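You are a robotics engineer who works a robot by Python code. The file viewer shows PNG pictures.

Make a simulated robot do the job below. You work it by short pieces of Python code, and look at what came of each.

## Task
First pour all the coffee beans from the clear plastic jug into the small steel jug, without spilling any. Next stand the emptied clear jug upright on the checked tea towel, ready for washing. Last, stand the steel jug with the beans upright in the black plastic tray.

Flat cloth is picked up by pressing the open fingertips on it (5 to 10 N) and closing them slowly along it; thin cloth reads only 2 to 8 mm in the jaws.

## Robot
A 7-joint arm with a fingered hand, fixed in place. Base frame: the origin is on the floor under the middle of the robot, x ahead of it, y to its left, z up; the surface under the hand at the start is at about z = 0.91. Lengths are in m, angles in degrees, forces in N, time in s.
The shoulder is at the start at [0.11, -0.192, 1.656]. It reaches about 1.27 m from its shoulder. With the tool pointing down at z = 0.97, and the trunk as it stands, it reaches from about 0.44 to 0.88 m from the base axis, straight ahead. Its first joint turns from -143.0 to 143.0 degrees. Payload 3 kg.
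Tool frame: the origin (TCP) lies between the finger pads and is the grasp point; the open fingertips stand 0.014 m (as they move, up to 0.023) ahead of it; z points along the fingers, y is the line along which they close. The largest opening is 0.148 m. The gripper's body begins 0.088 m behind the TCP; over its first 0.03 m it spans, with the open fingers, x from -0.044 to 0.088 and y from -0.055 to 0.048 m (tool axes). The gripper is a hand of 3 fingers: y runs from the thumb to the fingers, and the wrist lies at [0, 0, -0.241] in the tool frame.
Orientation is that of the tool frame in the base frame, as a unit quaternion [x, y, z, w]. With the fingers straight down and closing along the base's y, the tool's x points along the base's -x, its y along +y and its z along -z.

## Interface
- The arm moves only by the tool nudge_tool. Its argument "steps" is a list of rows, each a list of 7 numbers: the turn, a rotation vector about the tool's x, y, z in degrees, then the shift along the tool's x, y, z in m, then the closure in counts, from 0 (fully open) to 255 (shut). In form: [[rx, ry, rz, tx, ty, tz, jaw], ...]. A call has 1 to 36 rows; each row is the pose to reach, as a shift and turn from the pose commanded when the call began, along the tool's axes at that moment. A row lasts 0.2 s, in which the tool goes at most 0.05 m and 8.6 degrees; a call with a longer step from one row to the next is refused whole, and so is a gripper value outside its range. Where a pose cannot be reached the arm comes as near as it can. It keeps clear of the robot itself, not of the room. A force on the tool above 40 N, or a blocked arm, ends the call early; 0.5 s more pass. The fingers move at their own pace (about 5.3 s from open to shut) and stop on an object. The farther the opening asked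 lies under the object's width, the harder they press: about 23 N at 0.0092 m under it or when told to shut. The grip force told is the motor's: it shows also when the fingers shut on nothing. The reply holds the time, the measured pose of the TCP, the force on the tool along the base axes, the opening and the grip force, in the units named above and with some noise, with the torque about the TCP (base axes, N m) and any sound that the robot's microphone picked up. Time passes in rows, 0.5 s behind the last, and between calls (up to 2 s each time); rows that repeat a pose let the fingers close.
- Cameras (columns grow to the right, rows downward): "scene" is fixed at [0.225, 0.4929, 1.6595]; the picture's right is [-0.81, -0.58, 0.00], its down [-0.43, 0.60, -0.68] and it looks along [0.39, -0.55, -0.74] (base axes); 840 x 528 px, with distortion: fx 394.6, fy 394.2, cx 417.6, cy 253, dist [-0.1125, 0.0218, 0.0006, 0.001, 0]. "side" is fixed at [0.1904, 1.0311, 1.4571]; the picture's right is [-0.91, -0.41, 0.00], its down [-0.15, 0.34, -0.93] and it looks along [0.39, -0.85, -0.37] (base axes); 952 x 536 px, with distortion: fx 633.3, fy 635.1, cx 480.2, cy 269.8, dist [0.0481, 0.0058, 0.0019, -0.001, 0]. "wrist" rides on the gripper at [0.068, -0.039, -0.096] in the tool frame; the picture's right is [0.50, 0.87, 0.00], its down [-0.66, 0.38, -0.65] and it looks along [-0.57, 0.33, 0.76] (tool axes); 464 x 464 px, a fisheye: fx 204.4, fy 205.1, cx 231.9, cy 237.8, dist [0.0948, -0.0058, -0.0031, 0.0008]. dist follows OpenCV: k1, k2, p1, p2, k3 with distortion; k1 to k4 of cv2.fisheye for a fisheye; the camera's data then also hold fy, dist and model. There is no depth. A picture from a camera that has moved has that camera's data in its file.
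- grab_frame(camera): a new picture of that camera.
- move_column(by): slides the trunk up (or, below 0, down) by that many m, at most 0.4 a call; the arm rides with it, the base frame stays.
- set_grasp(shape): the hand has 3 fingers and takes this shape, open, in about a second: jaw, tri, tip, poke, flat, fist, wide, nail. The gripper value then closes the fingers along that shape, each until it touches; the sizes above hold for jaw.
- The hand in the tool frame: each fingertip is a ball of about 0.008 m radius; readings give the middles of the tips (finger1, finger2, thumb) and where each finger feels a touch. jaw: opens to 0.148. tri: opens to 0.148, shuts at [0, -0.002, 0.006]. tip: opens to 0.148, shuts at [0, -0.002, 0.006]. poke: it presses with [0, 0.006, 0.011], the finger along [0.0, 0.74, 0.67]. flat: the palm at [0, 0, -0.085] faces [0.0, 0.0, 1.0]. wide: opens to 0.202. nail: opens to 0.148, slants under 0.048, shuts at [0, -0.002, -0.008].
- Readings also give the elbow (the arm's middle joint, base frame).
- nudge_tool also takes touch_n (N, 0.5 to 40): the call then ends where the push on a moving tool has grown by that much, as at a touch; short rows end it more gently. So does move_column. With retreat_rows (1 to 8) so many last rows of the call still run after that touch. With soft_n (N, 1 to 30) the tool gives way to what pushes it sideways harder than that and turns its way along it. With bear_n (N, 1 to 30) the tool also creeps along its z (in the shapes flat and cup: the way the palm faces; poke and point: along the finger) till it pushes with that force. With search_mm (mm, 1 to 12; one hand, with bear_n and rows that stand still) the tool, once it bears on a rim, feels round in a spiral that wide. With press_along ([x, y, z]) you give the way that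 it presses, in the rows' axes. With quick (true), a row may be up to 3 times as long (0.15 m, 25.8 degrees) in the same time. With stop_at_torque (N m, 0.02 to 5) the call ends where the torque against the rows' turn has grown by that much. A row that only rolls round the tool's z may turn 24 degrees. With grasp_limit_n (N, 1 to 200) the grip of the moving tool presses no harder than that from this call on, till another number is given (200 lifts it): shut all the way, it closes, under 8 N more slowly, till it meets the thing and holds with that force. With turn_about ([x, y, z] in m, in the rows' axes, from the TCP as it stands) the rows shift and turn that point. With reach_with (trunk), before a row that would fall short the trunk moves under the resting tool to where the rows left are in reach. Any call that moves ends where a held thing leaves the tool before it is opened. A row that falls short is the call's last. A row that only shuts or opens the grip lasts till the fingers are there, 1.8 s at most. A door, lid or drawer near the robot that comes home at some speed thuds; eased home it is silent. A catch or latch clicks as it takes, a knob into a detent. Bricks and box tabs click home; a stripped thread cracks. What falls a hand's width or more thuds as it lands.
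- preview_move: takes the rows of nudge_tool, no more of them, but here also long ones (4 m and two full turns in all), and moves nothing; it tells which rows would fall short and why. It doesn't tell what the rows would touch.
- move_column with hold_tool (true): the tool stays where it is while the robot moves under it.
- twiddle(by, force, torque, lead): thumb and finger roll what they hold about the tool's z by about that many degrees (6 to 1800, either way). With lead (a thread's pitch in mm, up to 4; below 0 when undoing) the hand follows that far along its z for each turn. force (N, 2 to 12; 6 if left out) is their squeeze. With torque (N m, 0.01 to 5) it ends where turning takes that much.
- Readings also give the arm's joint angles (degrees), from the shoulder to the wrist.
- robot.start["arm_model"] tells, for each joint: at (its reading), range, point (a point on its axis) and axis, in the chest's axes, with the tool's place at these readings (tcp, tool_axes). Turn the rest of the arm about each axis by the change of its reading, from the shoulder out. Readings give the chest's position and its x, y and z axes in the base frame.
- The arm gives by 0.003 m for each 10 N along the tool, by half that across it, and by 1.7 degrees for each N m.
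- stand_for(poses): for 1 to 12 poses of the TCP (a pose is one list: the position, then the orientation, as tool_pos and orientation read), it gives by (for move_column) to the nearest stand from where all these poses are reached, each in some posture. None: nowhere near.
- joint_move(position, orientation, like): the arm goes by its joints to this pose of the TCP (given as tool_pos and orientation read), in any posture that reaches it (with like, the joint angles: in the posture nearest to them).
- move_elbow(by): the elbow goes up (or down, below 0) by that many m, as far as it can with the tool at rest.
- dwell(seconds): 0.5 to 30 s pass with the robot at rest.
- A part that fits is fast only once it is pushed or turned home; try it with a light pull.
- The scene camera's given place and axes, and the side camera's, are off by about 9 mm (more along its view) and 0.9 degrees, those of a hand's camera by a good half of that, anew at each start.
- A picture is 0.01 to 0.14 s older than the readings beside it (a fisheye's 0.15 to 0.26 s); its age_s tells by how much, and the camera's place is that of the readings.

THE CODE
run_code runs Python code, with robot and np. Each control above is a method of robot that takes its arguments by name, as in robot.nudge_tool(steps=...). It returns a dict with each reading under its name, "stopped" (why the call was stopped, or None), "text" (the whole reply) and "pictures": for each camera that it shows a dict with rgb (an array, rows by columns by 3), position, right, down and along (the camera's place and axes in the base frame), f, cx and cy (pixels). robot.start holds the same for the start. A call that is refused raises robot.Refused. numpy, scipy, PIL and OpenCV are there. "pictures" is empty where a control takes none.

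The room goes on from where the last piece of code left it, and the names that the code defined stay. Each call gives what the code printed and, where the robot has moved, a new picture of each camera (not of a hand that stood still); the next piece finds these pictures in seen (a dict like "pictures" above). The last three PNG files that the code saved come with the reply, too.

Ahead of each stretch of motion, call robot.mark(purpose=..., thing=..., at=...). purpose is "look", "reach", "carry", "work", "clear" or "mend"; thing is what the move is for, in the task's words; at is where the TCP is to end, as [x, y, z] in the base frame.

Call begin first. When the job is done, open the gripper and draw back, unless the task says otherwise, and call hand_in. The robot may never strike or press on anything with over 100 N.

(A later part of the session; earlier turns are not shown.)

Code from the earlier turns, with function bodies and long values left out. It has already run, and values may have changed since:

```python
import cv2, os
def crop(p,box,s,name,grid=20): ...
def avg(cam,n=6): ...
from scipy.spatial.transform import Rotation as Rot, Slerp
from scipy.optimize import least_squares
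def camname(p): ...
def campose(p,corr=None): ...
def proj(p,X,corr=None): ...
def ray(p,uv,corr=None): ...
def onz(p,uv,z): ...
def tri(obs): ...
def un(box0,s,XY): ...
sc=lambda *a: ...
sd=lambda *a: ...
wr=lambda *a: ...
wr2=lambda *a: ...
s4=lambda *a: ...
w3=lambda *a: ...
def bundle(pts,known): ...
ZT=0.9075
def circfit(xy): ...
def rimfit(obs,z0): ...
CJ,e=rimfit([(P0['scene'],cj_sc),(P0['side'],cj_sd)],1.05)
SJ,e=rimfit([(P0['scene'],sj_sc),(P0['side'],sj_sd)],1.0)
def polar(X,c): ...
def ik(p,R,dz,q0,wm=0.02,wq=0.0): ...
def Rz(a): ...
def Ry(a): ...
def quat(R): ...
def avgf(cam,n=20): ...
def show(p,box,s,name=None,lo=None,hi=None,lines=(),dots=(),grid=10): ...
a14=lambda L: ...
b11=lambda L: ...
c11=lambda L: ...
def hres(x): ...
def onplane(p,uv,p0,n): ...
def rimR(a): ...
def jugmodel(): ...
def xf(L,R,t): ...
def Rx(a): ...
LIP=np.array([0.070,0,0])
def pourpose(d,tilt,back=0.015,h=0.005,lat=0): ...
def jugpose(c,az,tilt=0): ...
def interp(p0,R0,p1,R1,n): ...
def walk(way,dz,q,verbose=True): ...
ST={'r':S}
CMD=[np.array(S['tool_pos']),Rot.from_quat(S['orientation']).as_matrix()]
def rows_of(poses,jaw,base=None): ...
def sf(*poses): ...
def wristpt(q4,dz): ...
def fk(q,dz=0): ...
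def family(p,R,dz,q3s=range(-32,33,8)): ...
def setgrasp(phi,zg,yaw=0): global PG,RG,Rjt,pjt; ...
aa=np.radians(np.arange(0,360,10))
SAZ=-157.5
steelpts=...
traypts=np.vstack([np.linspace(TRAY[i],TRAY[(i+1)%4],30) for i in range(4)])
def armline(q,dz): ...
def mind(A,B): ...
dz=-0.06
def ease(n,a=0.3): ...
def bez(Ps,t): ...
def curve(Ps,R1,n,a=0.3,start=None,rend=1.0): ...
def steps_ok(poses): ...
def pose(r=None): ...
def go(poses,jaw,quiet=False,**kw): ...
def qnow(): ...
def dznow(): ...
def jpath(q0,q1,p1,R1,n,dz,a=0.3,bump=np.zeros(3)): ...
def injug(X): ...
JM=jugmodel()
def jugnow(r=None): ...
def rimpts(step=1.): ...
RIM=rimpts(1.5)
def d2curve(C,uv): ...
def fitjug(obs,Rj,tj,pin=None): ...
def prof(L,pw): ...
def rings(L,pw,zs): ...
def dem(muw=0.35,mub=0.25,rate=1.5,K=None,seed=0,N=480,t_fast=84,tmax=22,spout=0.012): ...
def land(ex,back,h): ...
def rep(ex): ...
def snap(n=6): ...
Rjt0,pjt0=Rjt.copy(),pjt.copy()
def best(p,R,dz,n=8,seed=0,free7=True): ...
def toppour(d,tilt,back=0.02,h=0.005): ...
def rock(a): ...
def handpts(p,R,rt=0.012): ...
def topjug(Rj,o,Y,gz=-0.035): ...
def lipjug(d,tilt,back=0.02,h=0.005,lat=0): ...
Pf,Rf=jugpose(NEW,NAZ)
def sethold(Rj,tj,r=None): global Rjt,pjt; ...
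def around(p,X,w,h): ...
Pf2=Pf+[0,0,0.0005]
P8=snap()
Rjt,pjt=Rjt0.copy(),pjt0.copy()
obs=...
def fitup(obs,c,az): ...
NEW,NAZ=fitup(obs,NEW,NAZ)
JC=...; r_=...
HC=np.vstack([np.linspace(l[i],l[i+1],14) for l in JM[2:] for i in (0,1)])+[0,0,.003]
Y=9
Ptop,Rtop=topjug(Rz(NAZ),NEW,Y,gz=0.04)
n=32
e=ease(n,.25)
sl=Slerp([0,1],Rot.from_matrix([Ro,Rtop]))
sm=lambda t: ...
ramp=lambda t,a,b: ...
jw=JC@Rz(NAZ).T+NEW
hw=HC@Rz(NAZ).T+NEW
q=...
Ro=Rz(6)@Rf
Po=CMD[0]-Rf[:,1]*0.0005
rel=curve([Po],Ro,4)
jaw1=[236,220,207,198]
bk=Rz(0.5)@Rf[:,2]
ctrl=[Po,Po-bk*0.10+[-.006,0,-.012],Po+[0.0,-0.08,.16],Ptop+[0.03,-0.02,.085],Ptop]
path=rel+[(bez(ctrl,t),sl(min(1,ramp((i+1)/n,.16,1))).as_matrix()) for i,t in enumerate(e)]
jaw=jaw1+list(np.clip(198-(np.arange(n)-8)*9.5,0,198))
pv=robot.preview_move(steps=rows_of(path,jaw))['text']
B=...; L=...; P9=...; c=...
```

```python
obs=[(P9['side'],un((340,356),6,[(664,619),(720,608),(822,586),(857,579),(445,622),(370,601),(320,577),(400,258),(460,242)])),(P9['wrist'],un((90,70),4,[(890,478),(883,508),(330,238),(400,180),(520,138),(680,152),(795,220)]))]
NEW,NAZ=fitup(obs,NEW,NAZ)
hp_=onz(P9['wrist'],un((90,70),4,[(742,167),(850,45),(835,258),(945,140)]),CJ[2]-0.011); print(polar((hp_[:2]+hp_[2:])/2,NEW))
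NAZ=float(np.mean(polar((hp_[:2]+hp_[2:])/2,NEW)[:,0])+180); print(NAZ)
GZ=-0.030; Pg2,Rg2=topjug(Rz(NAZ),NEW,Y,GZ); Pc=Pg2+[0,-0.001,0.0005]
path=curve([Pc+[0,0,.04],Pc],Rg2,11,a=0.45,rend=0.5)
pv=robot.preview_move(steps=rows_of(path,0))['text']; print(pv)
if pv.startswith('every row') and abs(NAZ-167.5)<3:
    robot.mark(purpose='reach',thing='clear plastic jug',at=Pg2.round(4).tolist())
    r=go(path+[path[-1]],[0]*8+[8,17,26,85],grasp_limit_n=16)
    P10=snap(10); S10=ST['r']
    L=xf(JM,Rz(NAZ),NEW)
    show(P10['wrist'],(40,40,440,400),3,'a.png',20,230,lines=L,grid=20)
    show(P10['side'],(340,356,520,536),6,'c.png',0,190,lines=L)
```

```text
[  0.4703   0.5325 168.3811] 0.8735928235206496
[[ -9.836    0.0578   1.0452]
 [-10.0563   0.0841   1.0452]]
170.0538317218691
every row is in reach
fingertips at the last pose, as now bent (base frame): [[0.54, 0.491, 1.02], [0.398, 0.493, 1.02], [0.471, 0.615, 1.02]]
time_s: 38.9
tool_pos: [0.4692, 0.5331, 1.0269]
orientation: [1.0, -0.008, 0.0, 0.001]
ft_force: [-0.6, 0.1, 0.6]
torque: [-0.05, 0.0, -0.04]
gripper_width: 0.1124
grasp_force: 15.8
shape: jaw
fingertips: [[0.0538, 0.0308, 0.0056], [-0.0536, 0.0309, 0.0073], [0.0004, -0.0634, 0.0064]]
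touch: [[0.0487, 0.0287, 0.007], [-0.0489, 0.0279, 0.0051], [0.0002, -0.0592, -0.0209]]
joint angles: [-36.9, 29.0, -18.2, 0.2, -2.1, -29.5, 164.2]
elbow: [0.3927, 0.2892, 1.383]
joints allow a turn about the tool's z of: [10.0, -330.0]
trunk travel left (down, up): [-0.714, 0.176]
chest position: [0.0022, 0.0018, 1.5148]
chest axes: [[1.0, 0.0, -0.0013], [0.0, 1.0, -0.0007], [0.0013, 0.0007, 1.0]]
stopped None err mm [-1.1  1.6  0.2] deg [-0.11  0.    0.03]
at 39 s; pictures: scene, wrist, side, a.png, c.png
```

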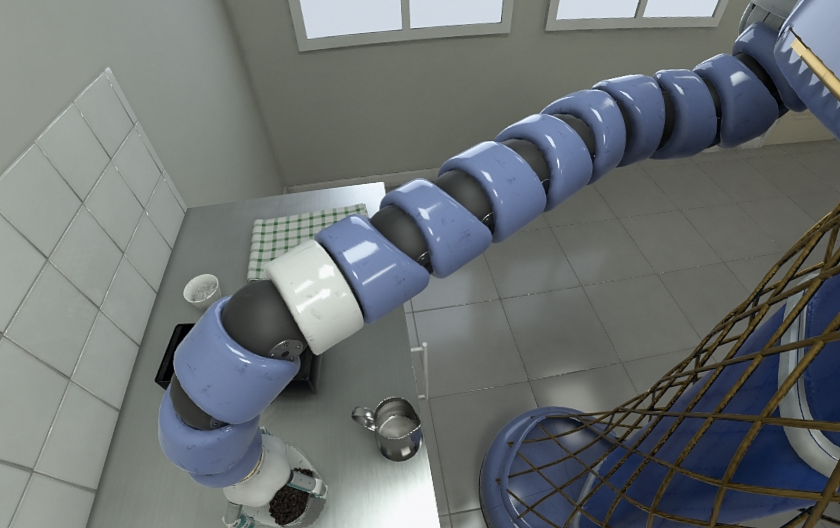

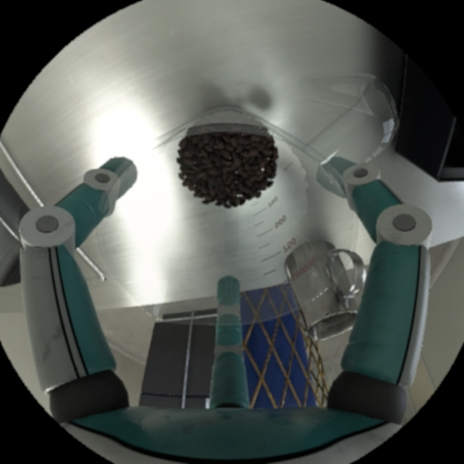

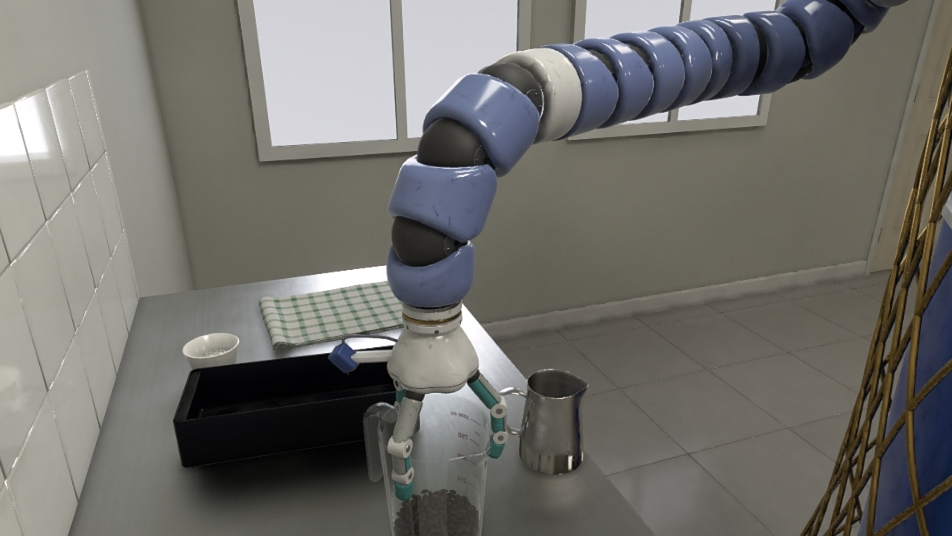

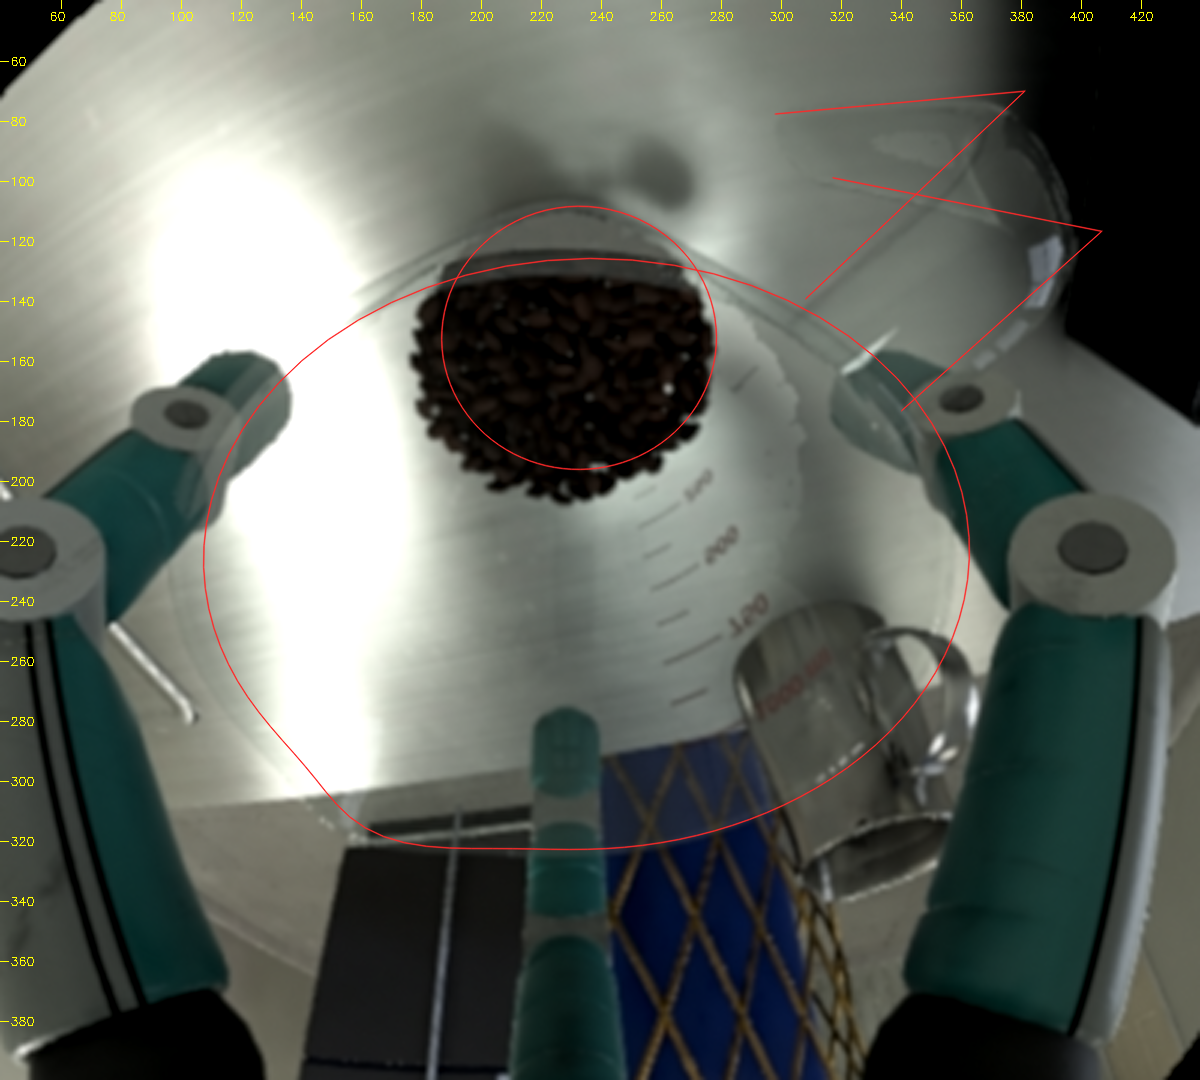

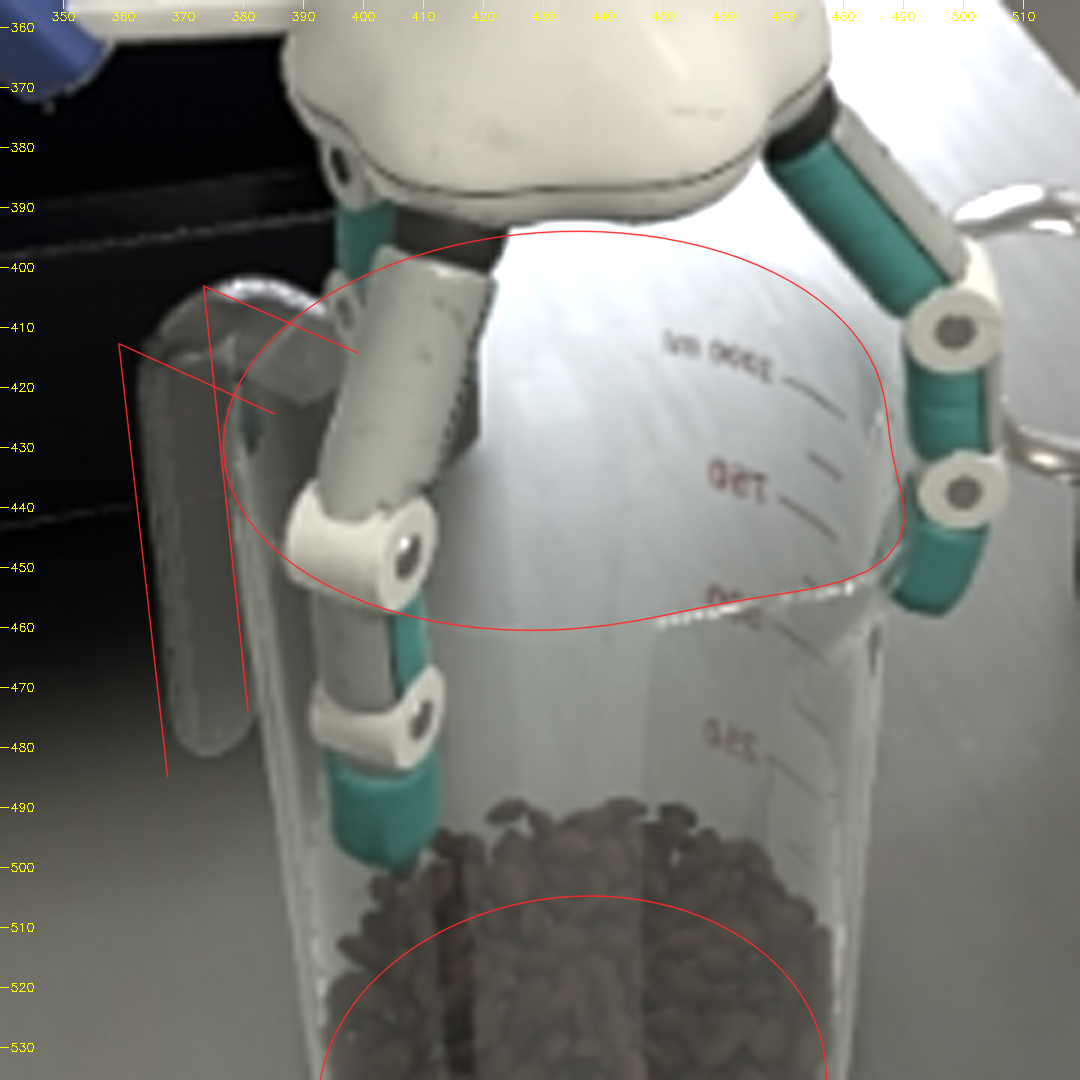

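```python
def handpts(p,R,rt=0.012):
    rd=np.interp(rt,[.008,.028,.062,.082],[.026,.040,.069,.0785]); rm=np.interp(rt,[.008,.028,.062,.082],[.049,.0574,.071,.067]); out=[]
    for a in (30,150,270):
        e=Rz(a)[:,0]; J=[e*rt+[0,0,.005],e*rd+[0,0,-.016],e*rm+[0,0,-.048],e*.037+[0,0,-.092]]
        out+=[np.linspace(J[i],J[i+1],10) for i in range(3)]
    for z,rr in((-.095,.032),(-.12,.032),(-.15,.02)): out.append(np.c_[rr*np.cos(aa),rr*np.sin(aa),0*aa+z])
    out.append(np.array([[.068,-.039,-.096],[.08,-.046,-.11]]))
    return np.vstack(out)@R.T+p
a5=np.arange(0,360,3.); sR=lambda a:0.0345+0.0095*np.exp(-(((a+180)%360-180)/20.)**2)
SRIM=np.c_[sR(a5)*np.cos(np.radians(a5)),sR(a5)*np.sin(np.radians(a5)),0*a5]
steelpts=np.vstack([steelpts,(SRIM*1.03)@Rz(SAZ).T+SJ[:3]])
obs=[(P10['side'],un((340,356),6,[(664,621),(725,610),(845,588),(430,621),(890,555)])),(P10['wrist'],un((40,40),3,[(175,590),(215,695),(320,805),(355,840),(420,850),(565,848),(720,828),(850,755),(952,580),(550,262),(370,295),(770,318)]))]
NEW,NAZ=fitup(obs,NEW,NAZ); sethold(Rz(NAZ),NEW,S10); print(pjt,Rjt)
def hand(Rj,o): return o+Rj@pjt,Rj@Rjt
D=282
Rj1,o1=lipjug(D,75,0.034,0.022)
n=36; e=ease(n,.25); tt=(np.arange(n)+1)/n
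ctrl=[NEW,NEW+[0,0,.06],o1+[-0.005,0.085,0.02],o1]
JP=[(Rz(NAZ+(D-NAZ)*ramp(u,.05,.8))@Ry(75*ramp(u,.2,1)),bez(ctrl,t)) for u,t in zip(tt,e)]
off=CMD[0]-pose()[0]
path=[(hand(*j)[0]+off*(1-t),hand(*j)[1]) for j,t in zip(JP,e)]
later=[lipjug(D,t,.022,h) for t,h in ((85,.01),(95,.005),(105,.004),(115,.005),(125,.008),(132,.012))]
print(steps_ok(path),robot.preview_move(steps=rows_of(path[1::2]+[hand(*j) for j in later],85))['text'])
print(robot.preview_move(steps=rows_of(path,85))['text'])
q=qnow()
for Rj_,o_ in JP[2::3]+later:
    p_,R_=hand(Rj_,o_); jw=JC@Rj_.T+o_; q,e_=ik(p_,R_,dz,q,wm=0.004,wq=0.01); J=fk(q,dz)[2]
    print(o_.round(3),q.round(0),round(e_,3),'jug-table',(jw[:,2].min()-ZT).round(3),'jug-steel',mind(jw,steelpts).round(3),'hand-steel',(mind(handpts(p_,R_,.062),steelpts)-.0095).round(3),'body',np.hypot(J[3:,0],J[3:,1]).min().round(2))
```

```text
[  0.4693   0.5343 169.6856] 1.5747300200493324
[-0.0001  0.0012 -0.0293] [[-0.9866 -0.1633 -0.0003]
 [-0.1633  0.9866  0.002 ]
 [ 0.      0.002  -1.    ]]
(np.float64(0.0076), np.float64(5.99)) every row is in reach
fingertips at the last pose, as now bent (base frame): [[0.425, 0.314, 1.152], [0.427, 0.388, 1.073], [0.333, 0.343, 1.101]]
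every row is in reach
fingertips at the last pose, as now bent (base frame): [[0.396, 0.45, 1.157], [0.419, 0.428, 1.054], [0.317, 0.417, 1.091]]
[0.469 0.534 1.061] [-37.  29. -18.   0.  -2. -30. 163.] 0.0 jug-table 0.005 jug-steel 0.105 hand-steel 0.112 body 0.23
[0.467 0.533 1.072] [-35.  29. -19.   0.  -1. -30. 155.] 0.0 jug-table 0.017 jug-steel 0.104 hand-steel 0.105 body 0.24
[0.46  0.528 1.086] [-31.  30. -23.   0.  -1. -30. 143.] 0.0 jug-table 0.03 jug-steel 0.101 hand-steel 0.095 body 0.24
[0.45  0.521 1.098] [-20.  30. -31.   0.  -5. -29. 134.] 0.0 jug-table 0.037 jug-steel 0.1 hand-steel 0.087 body 0.26
[0.438 0.51  1.107] [-18.  37. -36.  -6.  10. -21. 123.] 0.174 jug-table 0.044 jug-steel 0.097 hand-steel 0.082 body 0.28
[0.425 0.497 1.113] [-17.  37. -36.  -7.  12. -18. 106.] 0.639 jug-table 0.051 jug-steel 0.086 hand-steel 0.08 body 0.28
[0.412 0.481 1.117] [-13.  37. -36.  -8.  27. -15.  77.] 1.05 jug-table 0.061 jug-steel 0.071 hand-steel 0.077 body 0.28
[0.4   0.463 1.119] [ -7.  37. -36. -11.  75. -12.  14.] 1.234 jug-table 0.072 jug-steel 0.058 hand-steel 0.073 body 0.29
[0.391 0.442 1.118] [ -5.  37. -36. -16. 120. -18. -45.] 1.166 jug-table 0.085 jug-steel 0.045 hand-steel 0.064 body 0.3
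[0.385 0.42  1.115] [ -3.  37. -36. -17. 126. -21. -56.] 1.135 jug-table 0.099 jug-steel 0.032 hand-steel 0.049 body 0.3
[0.384 0.403 1.112] [  3.  34. -36. -17. 128. -23. -68.] 1.118 jug-table 0.112 jug-steel 0.024 hand-steel 0.038 body 0.3
[0.384 0.396 1.11 ] [  5.  33. -36. -17. 129. -24. -72.] 1.088 jug-table 0.118 jug-steel 0.021 hand-steel 0.034 body 0.3
[0.389 0.373 1.1  ] [ 13.  29. -36. -17. 126. -26. -83.] 0.9 jug-table 0.123 jug-steel 0.015 hand-steel 0.019 body 0.3
[0.392 0.361 1.095] [ 19.  27. -36. -17. 124. -28. -90.] 0.652 jug-table 0.118 jug-steel 0.013 hand-steel 0.012 body 0.3
[0.394 0.349 1.092] [ 25.  24. -36. -17. 120. -29. -94.] 0.381 jug-table 0.117 jug-steel 0.013 hand-steel 0.007 body 0.3
[0.397 0.338 1.089] [ 31.  22. -36. -17. 115. -30. -97.] 0.089 jug-table 0.118 jug-steel 0.014 hand-steel 0.004 body 0.3
[0.399 0.327 1.086] [ 29.  20. -31. -16. 106. -32. -96.] 0.0 jug-table 0.121 jug-steel 0.015 hand-steel 0.002 body 0.29
[0.4   0.321 1.085] [ 26.  17. -27. -14. 100. -34. -94.] 0.0 jug-table 0.125 jug-steel 0.018 hand-steel 0.001 body 0.28
at 39 s; pictures: scene, wrist, side
```

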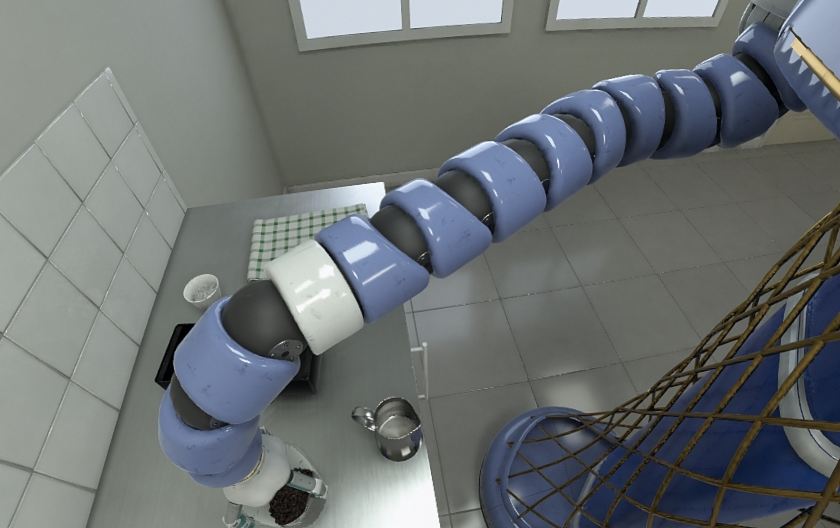

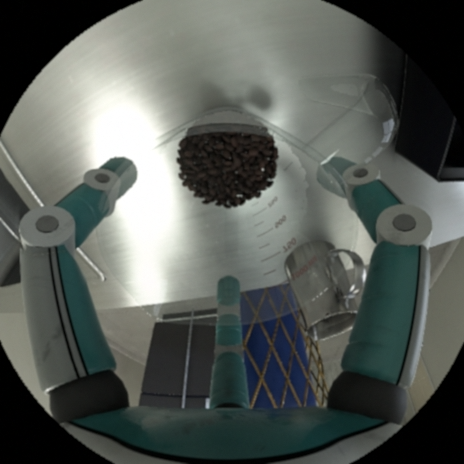

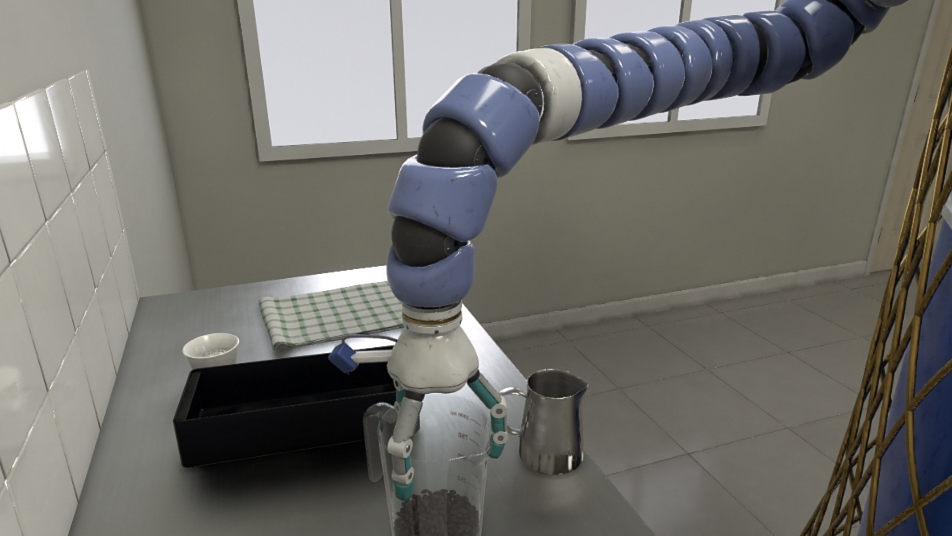

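```python
robot.mark(purpose='carry',thing='clear plastic jug',at=path[-1][0].round(4).tolist())
r=go(path,85)
SL=[SRIM@Rz(SAZ).T+SJ[:3]]
def look(n=6,lines=True):
    P=snap(n); L=xf(JM,*jugnow())+SL if lines else []
    show(P['wrist'],(70,100,330,420),3.5,'a.png',0,210,lines=L,grid=20)
    show(P['scene'],(330,368,460,528),7,'b.png',0,230,lines=L)
    show(P['side'],(480,250,640,430),6,'c.png',0,180,lines=L)
    return P
P11=look(10); S11=ST['r']
```

```text
time_s: 52.4
tool_pos: [0.3783, 0.4261, 1.1029]
orientation: [0.45, 0.654, 0.421, -0.438]
ft_force: [0.3, 1.1, -2.0]
torque: [-0.15, 0.0, 0.0]
gripper_width: 0.1109
grasp_force: 15.8
shape: jaw
fingertips: [[0.0538, 0.0308, 0.0056], [-0.0544, 0.0304, 0.0066], [0.0002, -0.0636, 0.0067]]
touch: [[0.0485, 0.0288, 0.006], [-0.0485, 0.0274, 0.0067], [0.0004, -0.0592, -0.0201]]
joint angles: [-54.4, 3.1, 19.6, 28.7, 82.4, -17.3, 46.5]
elbow: [0.3759, -0.0798, 1.0781]
joints allow a turn about the tool's z of: [170.0, -210.0]
trunk travel left (down, up): [-0.714, 0.176]
chest position: [0.0017, -0.0005, 1.5121]
chest axes: [[1.0, 0.0, -0.001], [0.0, 1.0, 0.0004], [0.001, -0.0004, 1.0]]
stopped None err mm [-1.3  2.1  0.1] deg [-0.18  0.05 -0.3 ]
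at 52 s; pictures: scene, wrist, side, a.png, b.png, c.png
```

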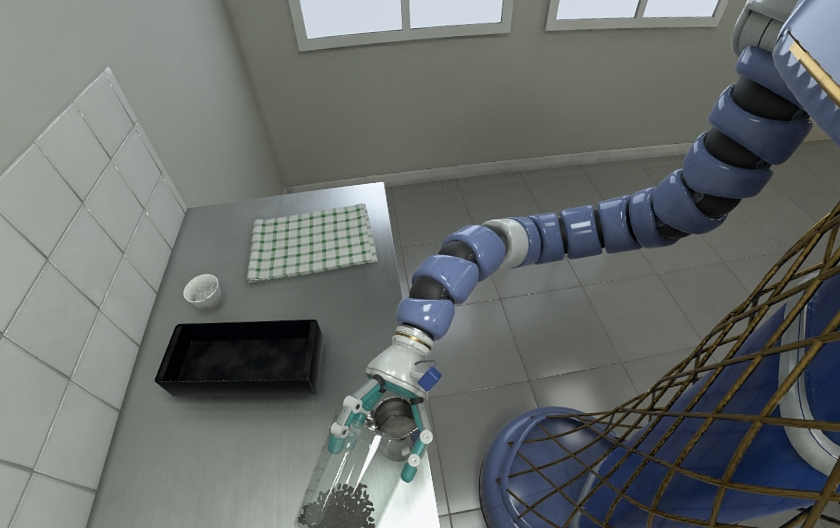

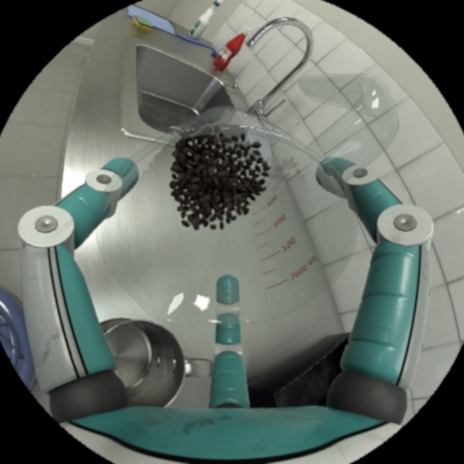

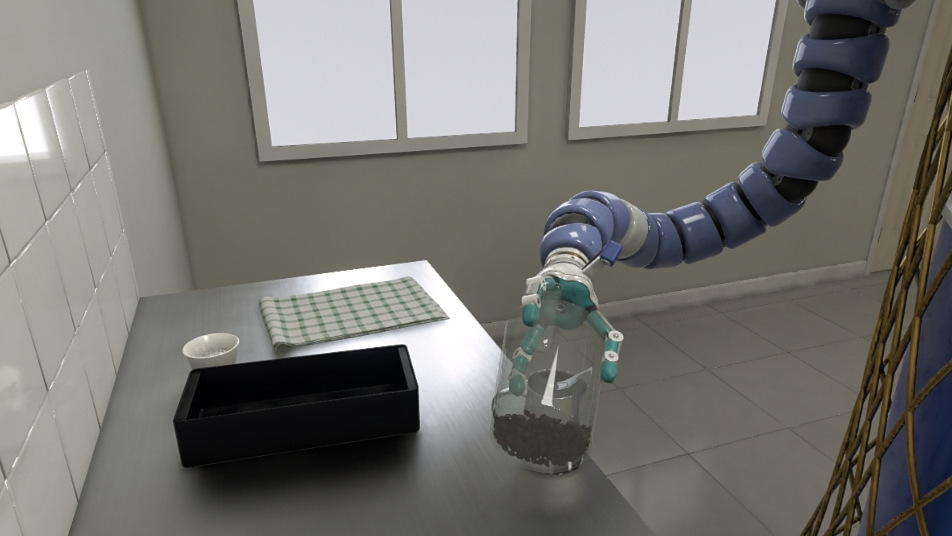

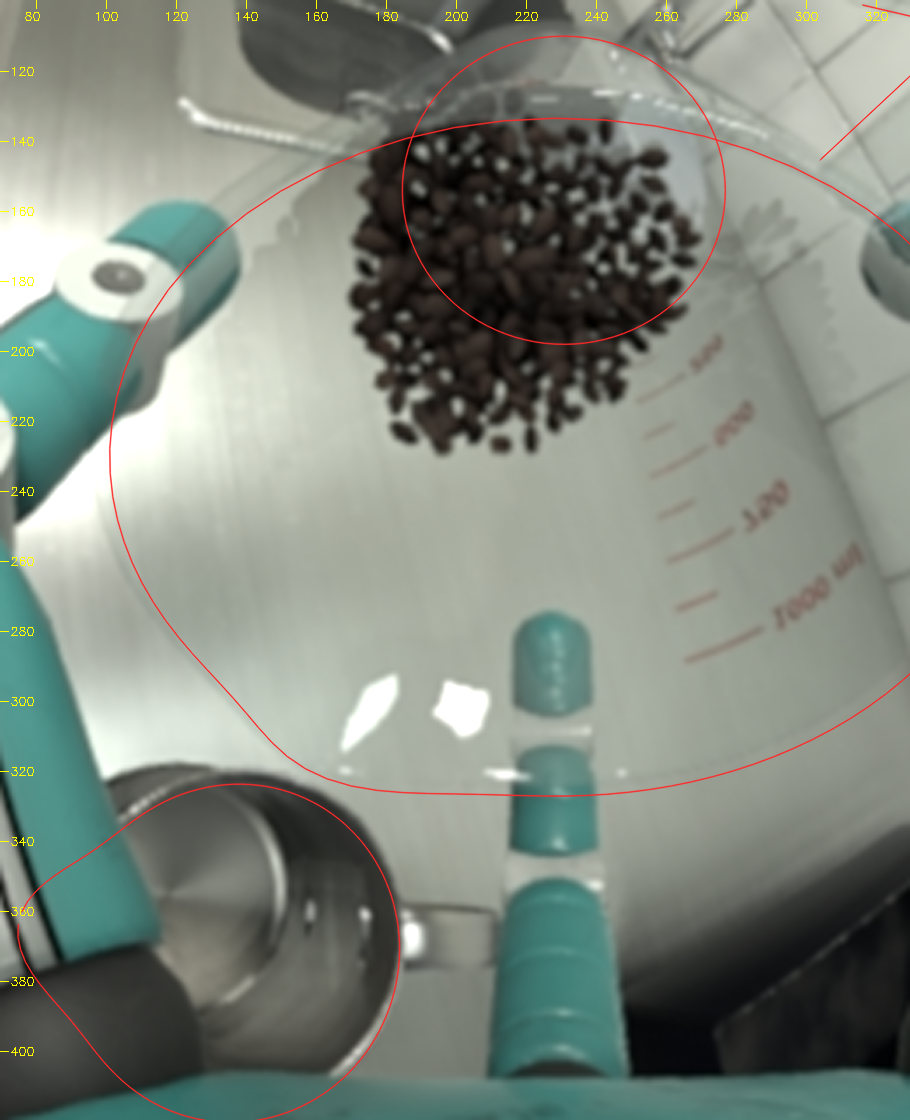

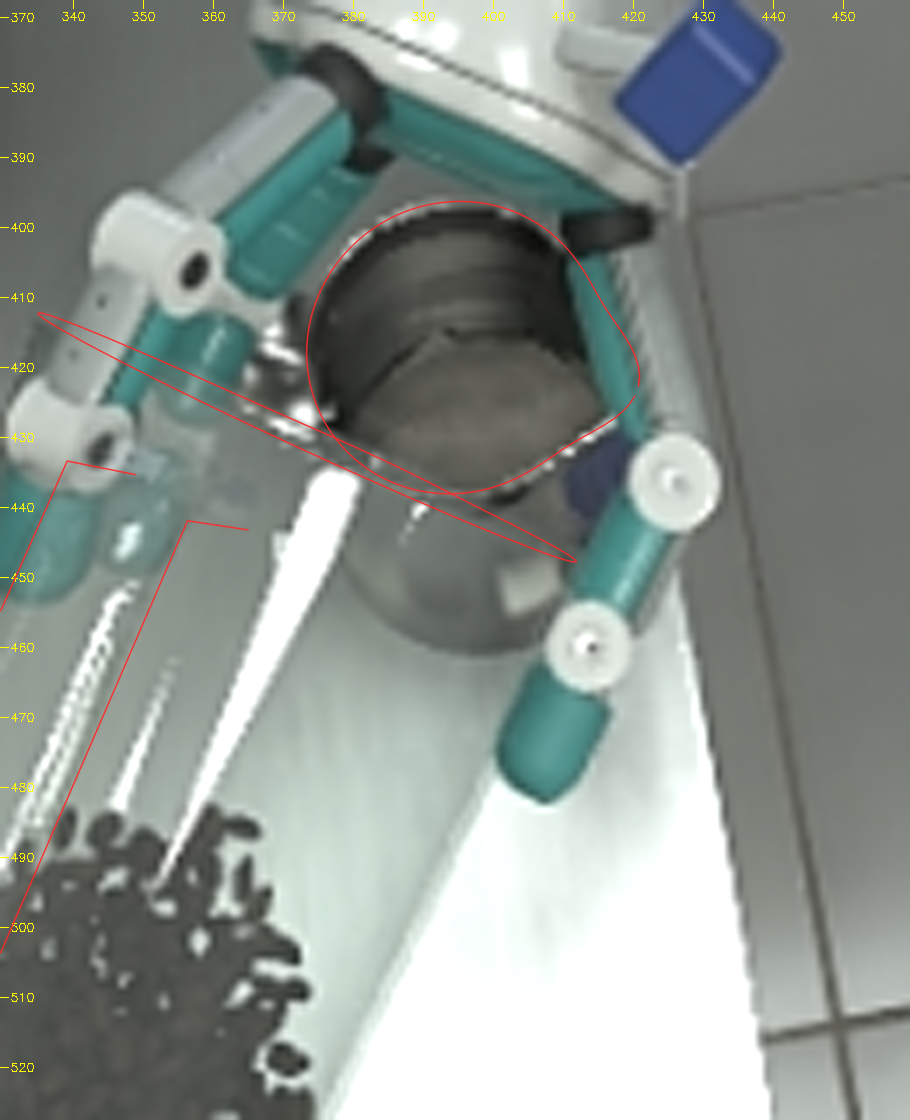

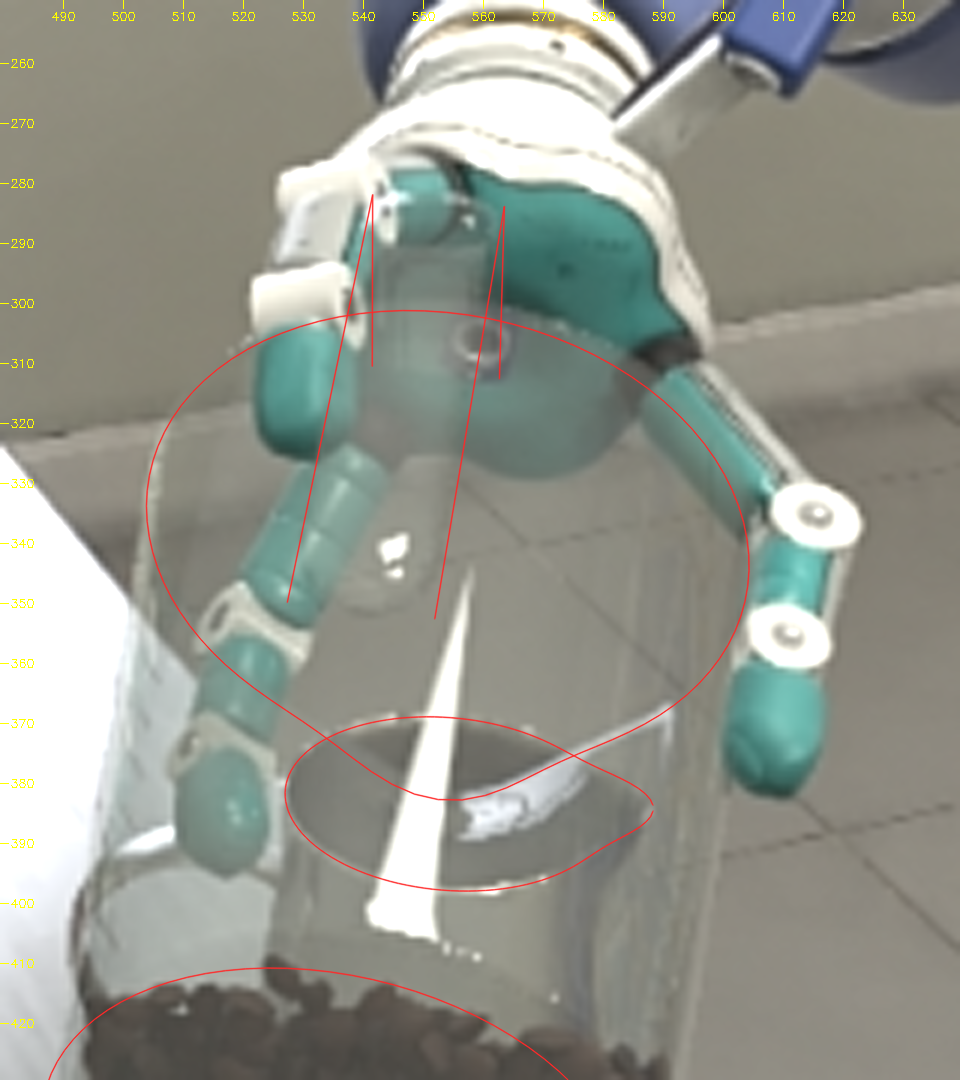

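```python
P11=snap(24)
def hp(p,s=4,g=5):
    q=dict(p); f=p['f32']; q['f32']=(f-cv2.GaussianBlur(f,(0,0),s))*g+128; return q
show(hp(P11['wrist']),(80,100,380,350),4,'a.png',grid=20)
show(hp(P11['side'],3,4),(480,280,630,480),5.5,'b.png')
show(P11['side'],(480,340,630,480),7,'c.png',20,140,lines=xf(JM,*jugnow())[1:2])
```

```text
at 52 s; pictures: a.png, b.png, c.png
```

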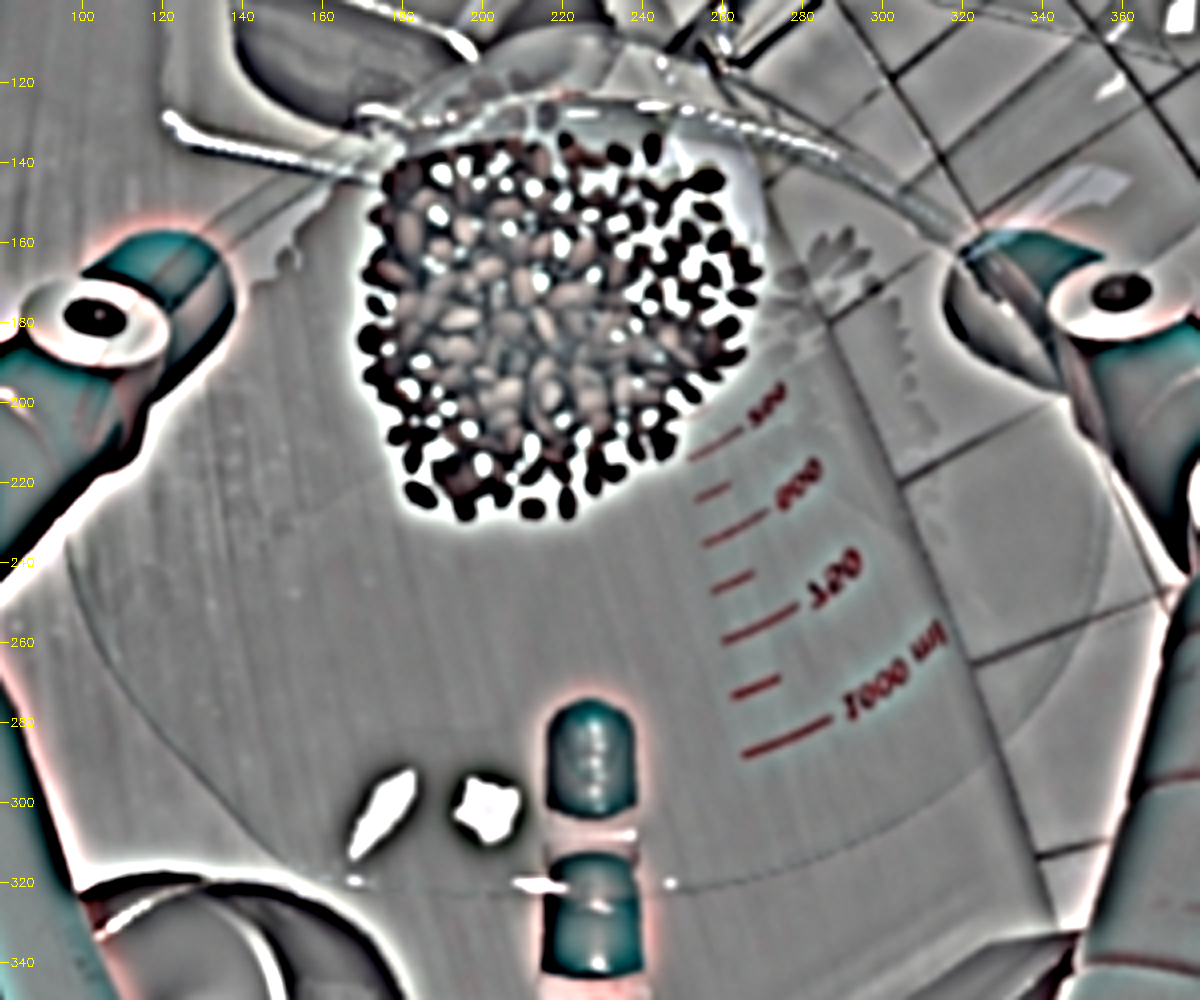

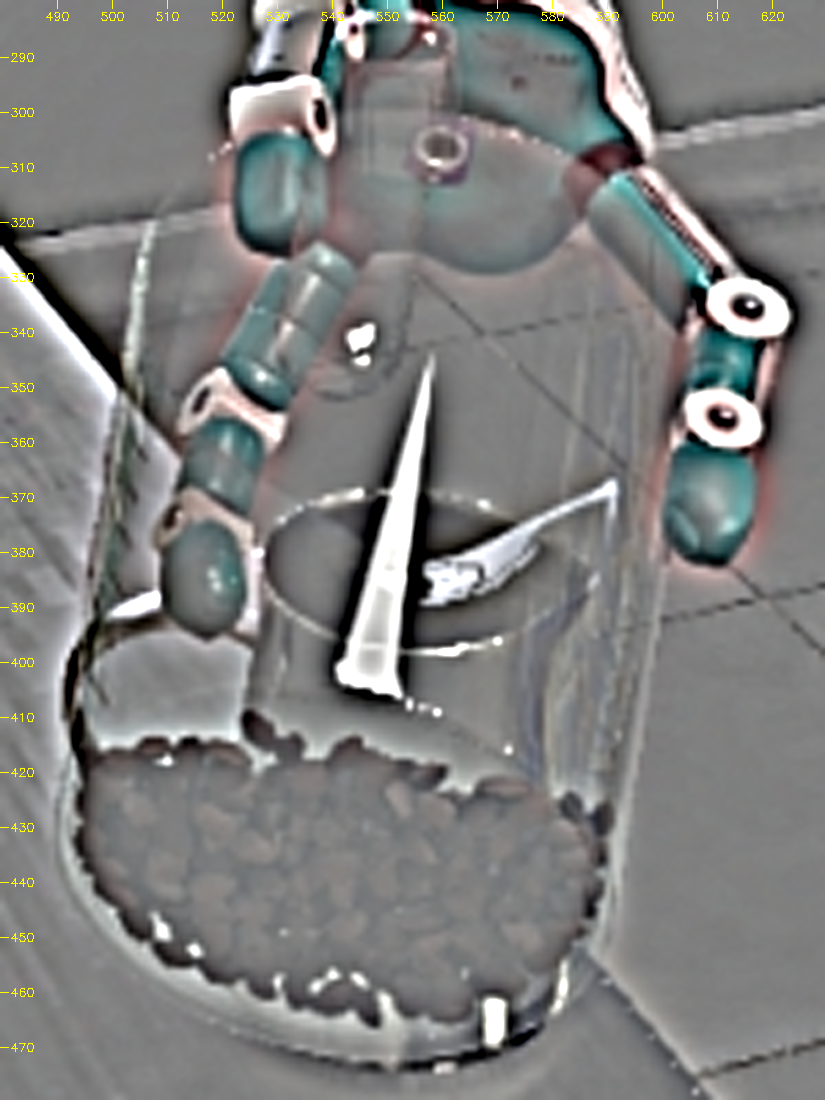

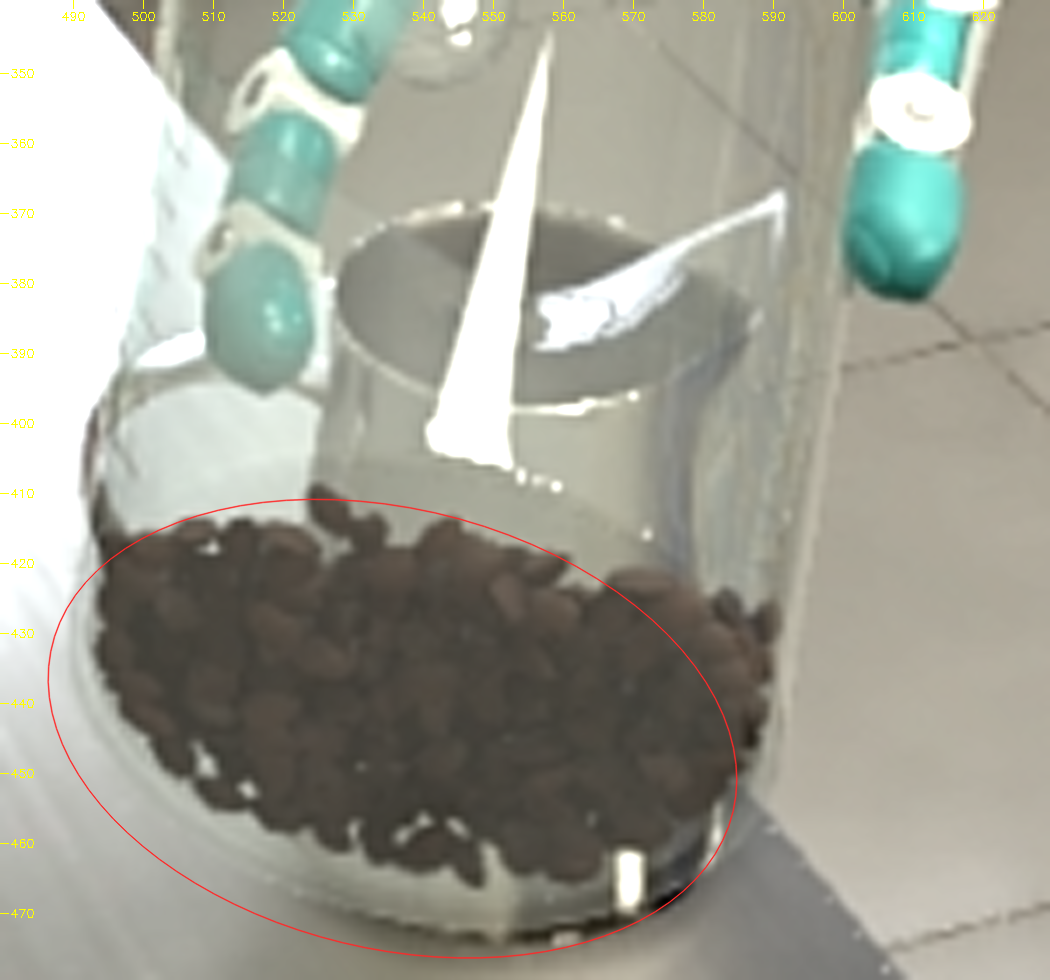

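```python
BASE=np.c_[.0475*np.cos(np.radians(np.arange(0,360,2.))),.0475*np.sin(np.radians(np.arange(0,360,2.))),np.full(180,-(CJ[2]-ZT)+.001)]
def fitjug2(obs,Rj,tj):
    def mk(x): return Rj@Rot.from_rotvec(x[:3]).as_matrix(),tj+Rj@x[3:]
    def res(x):
        R,t=mk(x); r=[d2curve(proj(p,C@R.T+t),np.array(uv))/s for p,C,uv,s in obs]
        r.append(x[:3]/np.array([0.1,.1,.02])); r.append(x[3:]/0.004); return np.concatenate(r)
    o=least_squares(res,np.zeros(6),x_scale=[.01]*3+[.001]*3,loss='soft_l1'); print('rot',np.degrees(o.x[:3]).round(2),'shift',o.x[3:].round(4),'res',o.fun.round(1)); return mk(o.x)
w4=lambda L: un((80,100),4,L)
obs=[(P11['wrist'],RIM,w4([(72,570),(90,640),(150,735),(220,805),(280,860),(430,896),(540,893),(750,880),(870,840),(980,775),(1075,660),(1108,530)]),1.2),
(P11['wrist'],RIM,w4([(260,205),(600,115),(880,185)]),2.5),
(P11['side'],RIM,un((480,280),5.5,[(222,152),(510,133),(610,486),(148,230)]),.7),
(P11['side'],BASE,un((480,280),5.5,[(410,704),(437,712),(508,749),(270,690),(60,870),(110,960),(200,1018),(300,1050)]),.7)]
Rj,tj=fitjug2(obs,*jugnow()); Rjt_a,pjt_a=Rjt.copy(),pjt.copy(); sethold(Rj,tj)
def state():
    Rj,tj=jugnow(); lip=tj+Rj@LIP; d=np.degrees(np.arctan2(Rj[1,2],Rj[0,2]))%360
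    print('tilt %.1f d %.1f roll %.1f lip(fwd,lat,h)'%(np.degrees(np.arccos(Rj[2,2])),d,np.degrees(np.arcsin(Rj[2,1]))),(Rz(D).T@(lip-SJ[:3])).round(4))
state(); print(pjt)
print(polar(onz(P11['wrist'],w4([(105,930),(160,898),(230,888)]),SJ[2]),SJ),polar(onz(P11['wrist'],un((70,100),3.5,[(345,1062),(400,940)]),SJ[2]),SJ))
L=xf(JM,*jugnow())+SL+xf([prof(.03,2)],*jugnow())
show(hp(P11['wrist'],6,2),(60,100,380,420),3.5,'a.png',grid=20,lines=L)
show(hp(P11['scene'],3,3),(290,368,460,528),6,'b.png',lines=L)
```

```text
rot [-1.55  1.98 -0.59] shift [-0.0004 -0.0018  0.0011] res [-0.9  0.5  1.6  1.3  0.9  0.7 -0.7 -0.2 -0.5 -0.6 -1.8 -2.9  0.2  1.1  0.6 -1.4  0.9  0.7 -2.5 -0.6 -0.8 -0.4 -0.3 -3.6 -2.7 -0.4  0.7 -0.3  0.3 -0.5 -0.1
 -0.5  0.3]
tilt 76.8 d 283.3 roll -1.0 lip(fwd,lat,h) [-0.0375 -0.0038  0.0223]
[ 0.0012  0.0038 -0.0303]
[[161.1382   0.0364   1.0206]
 [143.6192   0.0365   1.0206]
 [123.093    0.0359   1.0206]] [[-21.1383   0.0323   1.0206]
 [ 29.6963   0.0348   1.0206]]
at 52 s; pictures: a.png, b.png
```

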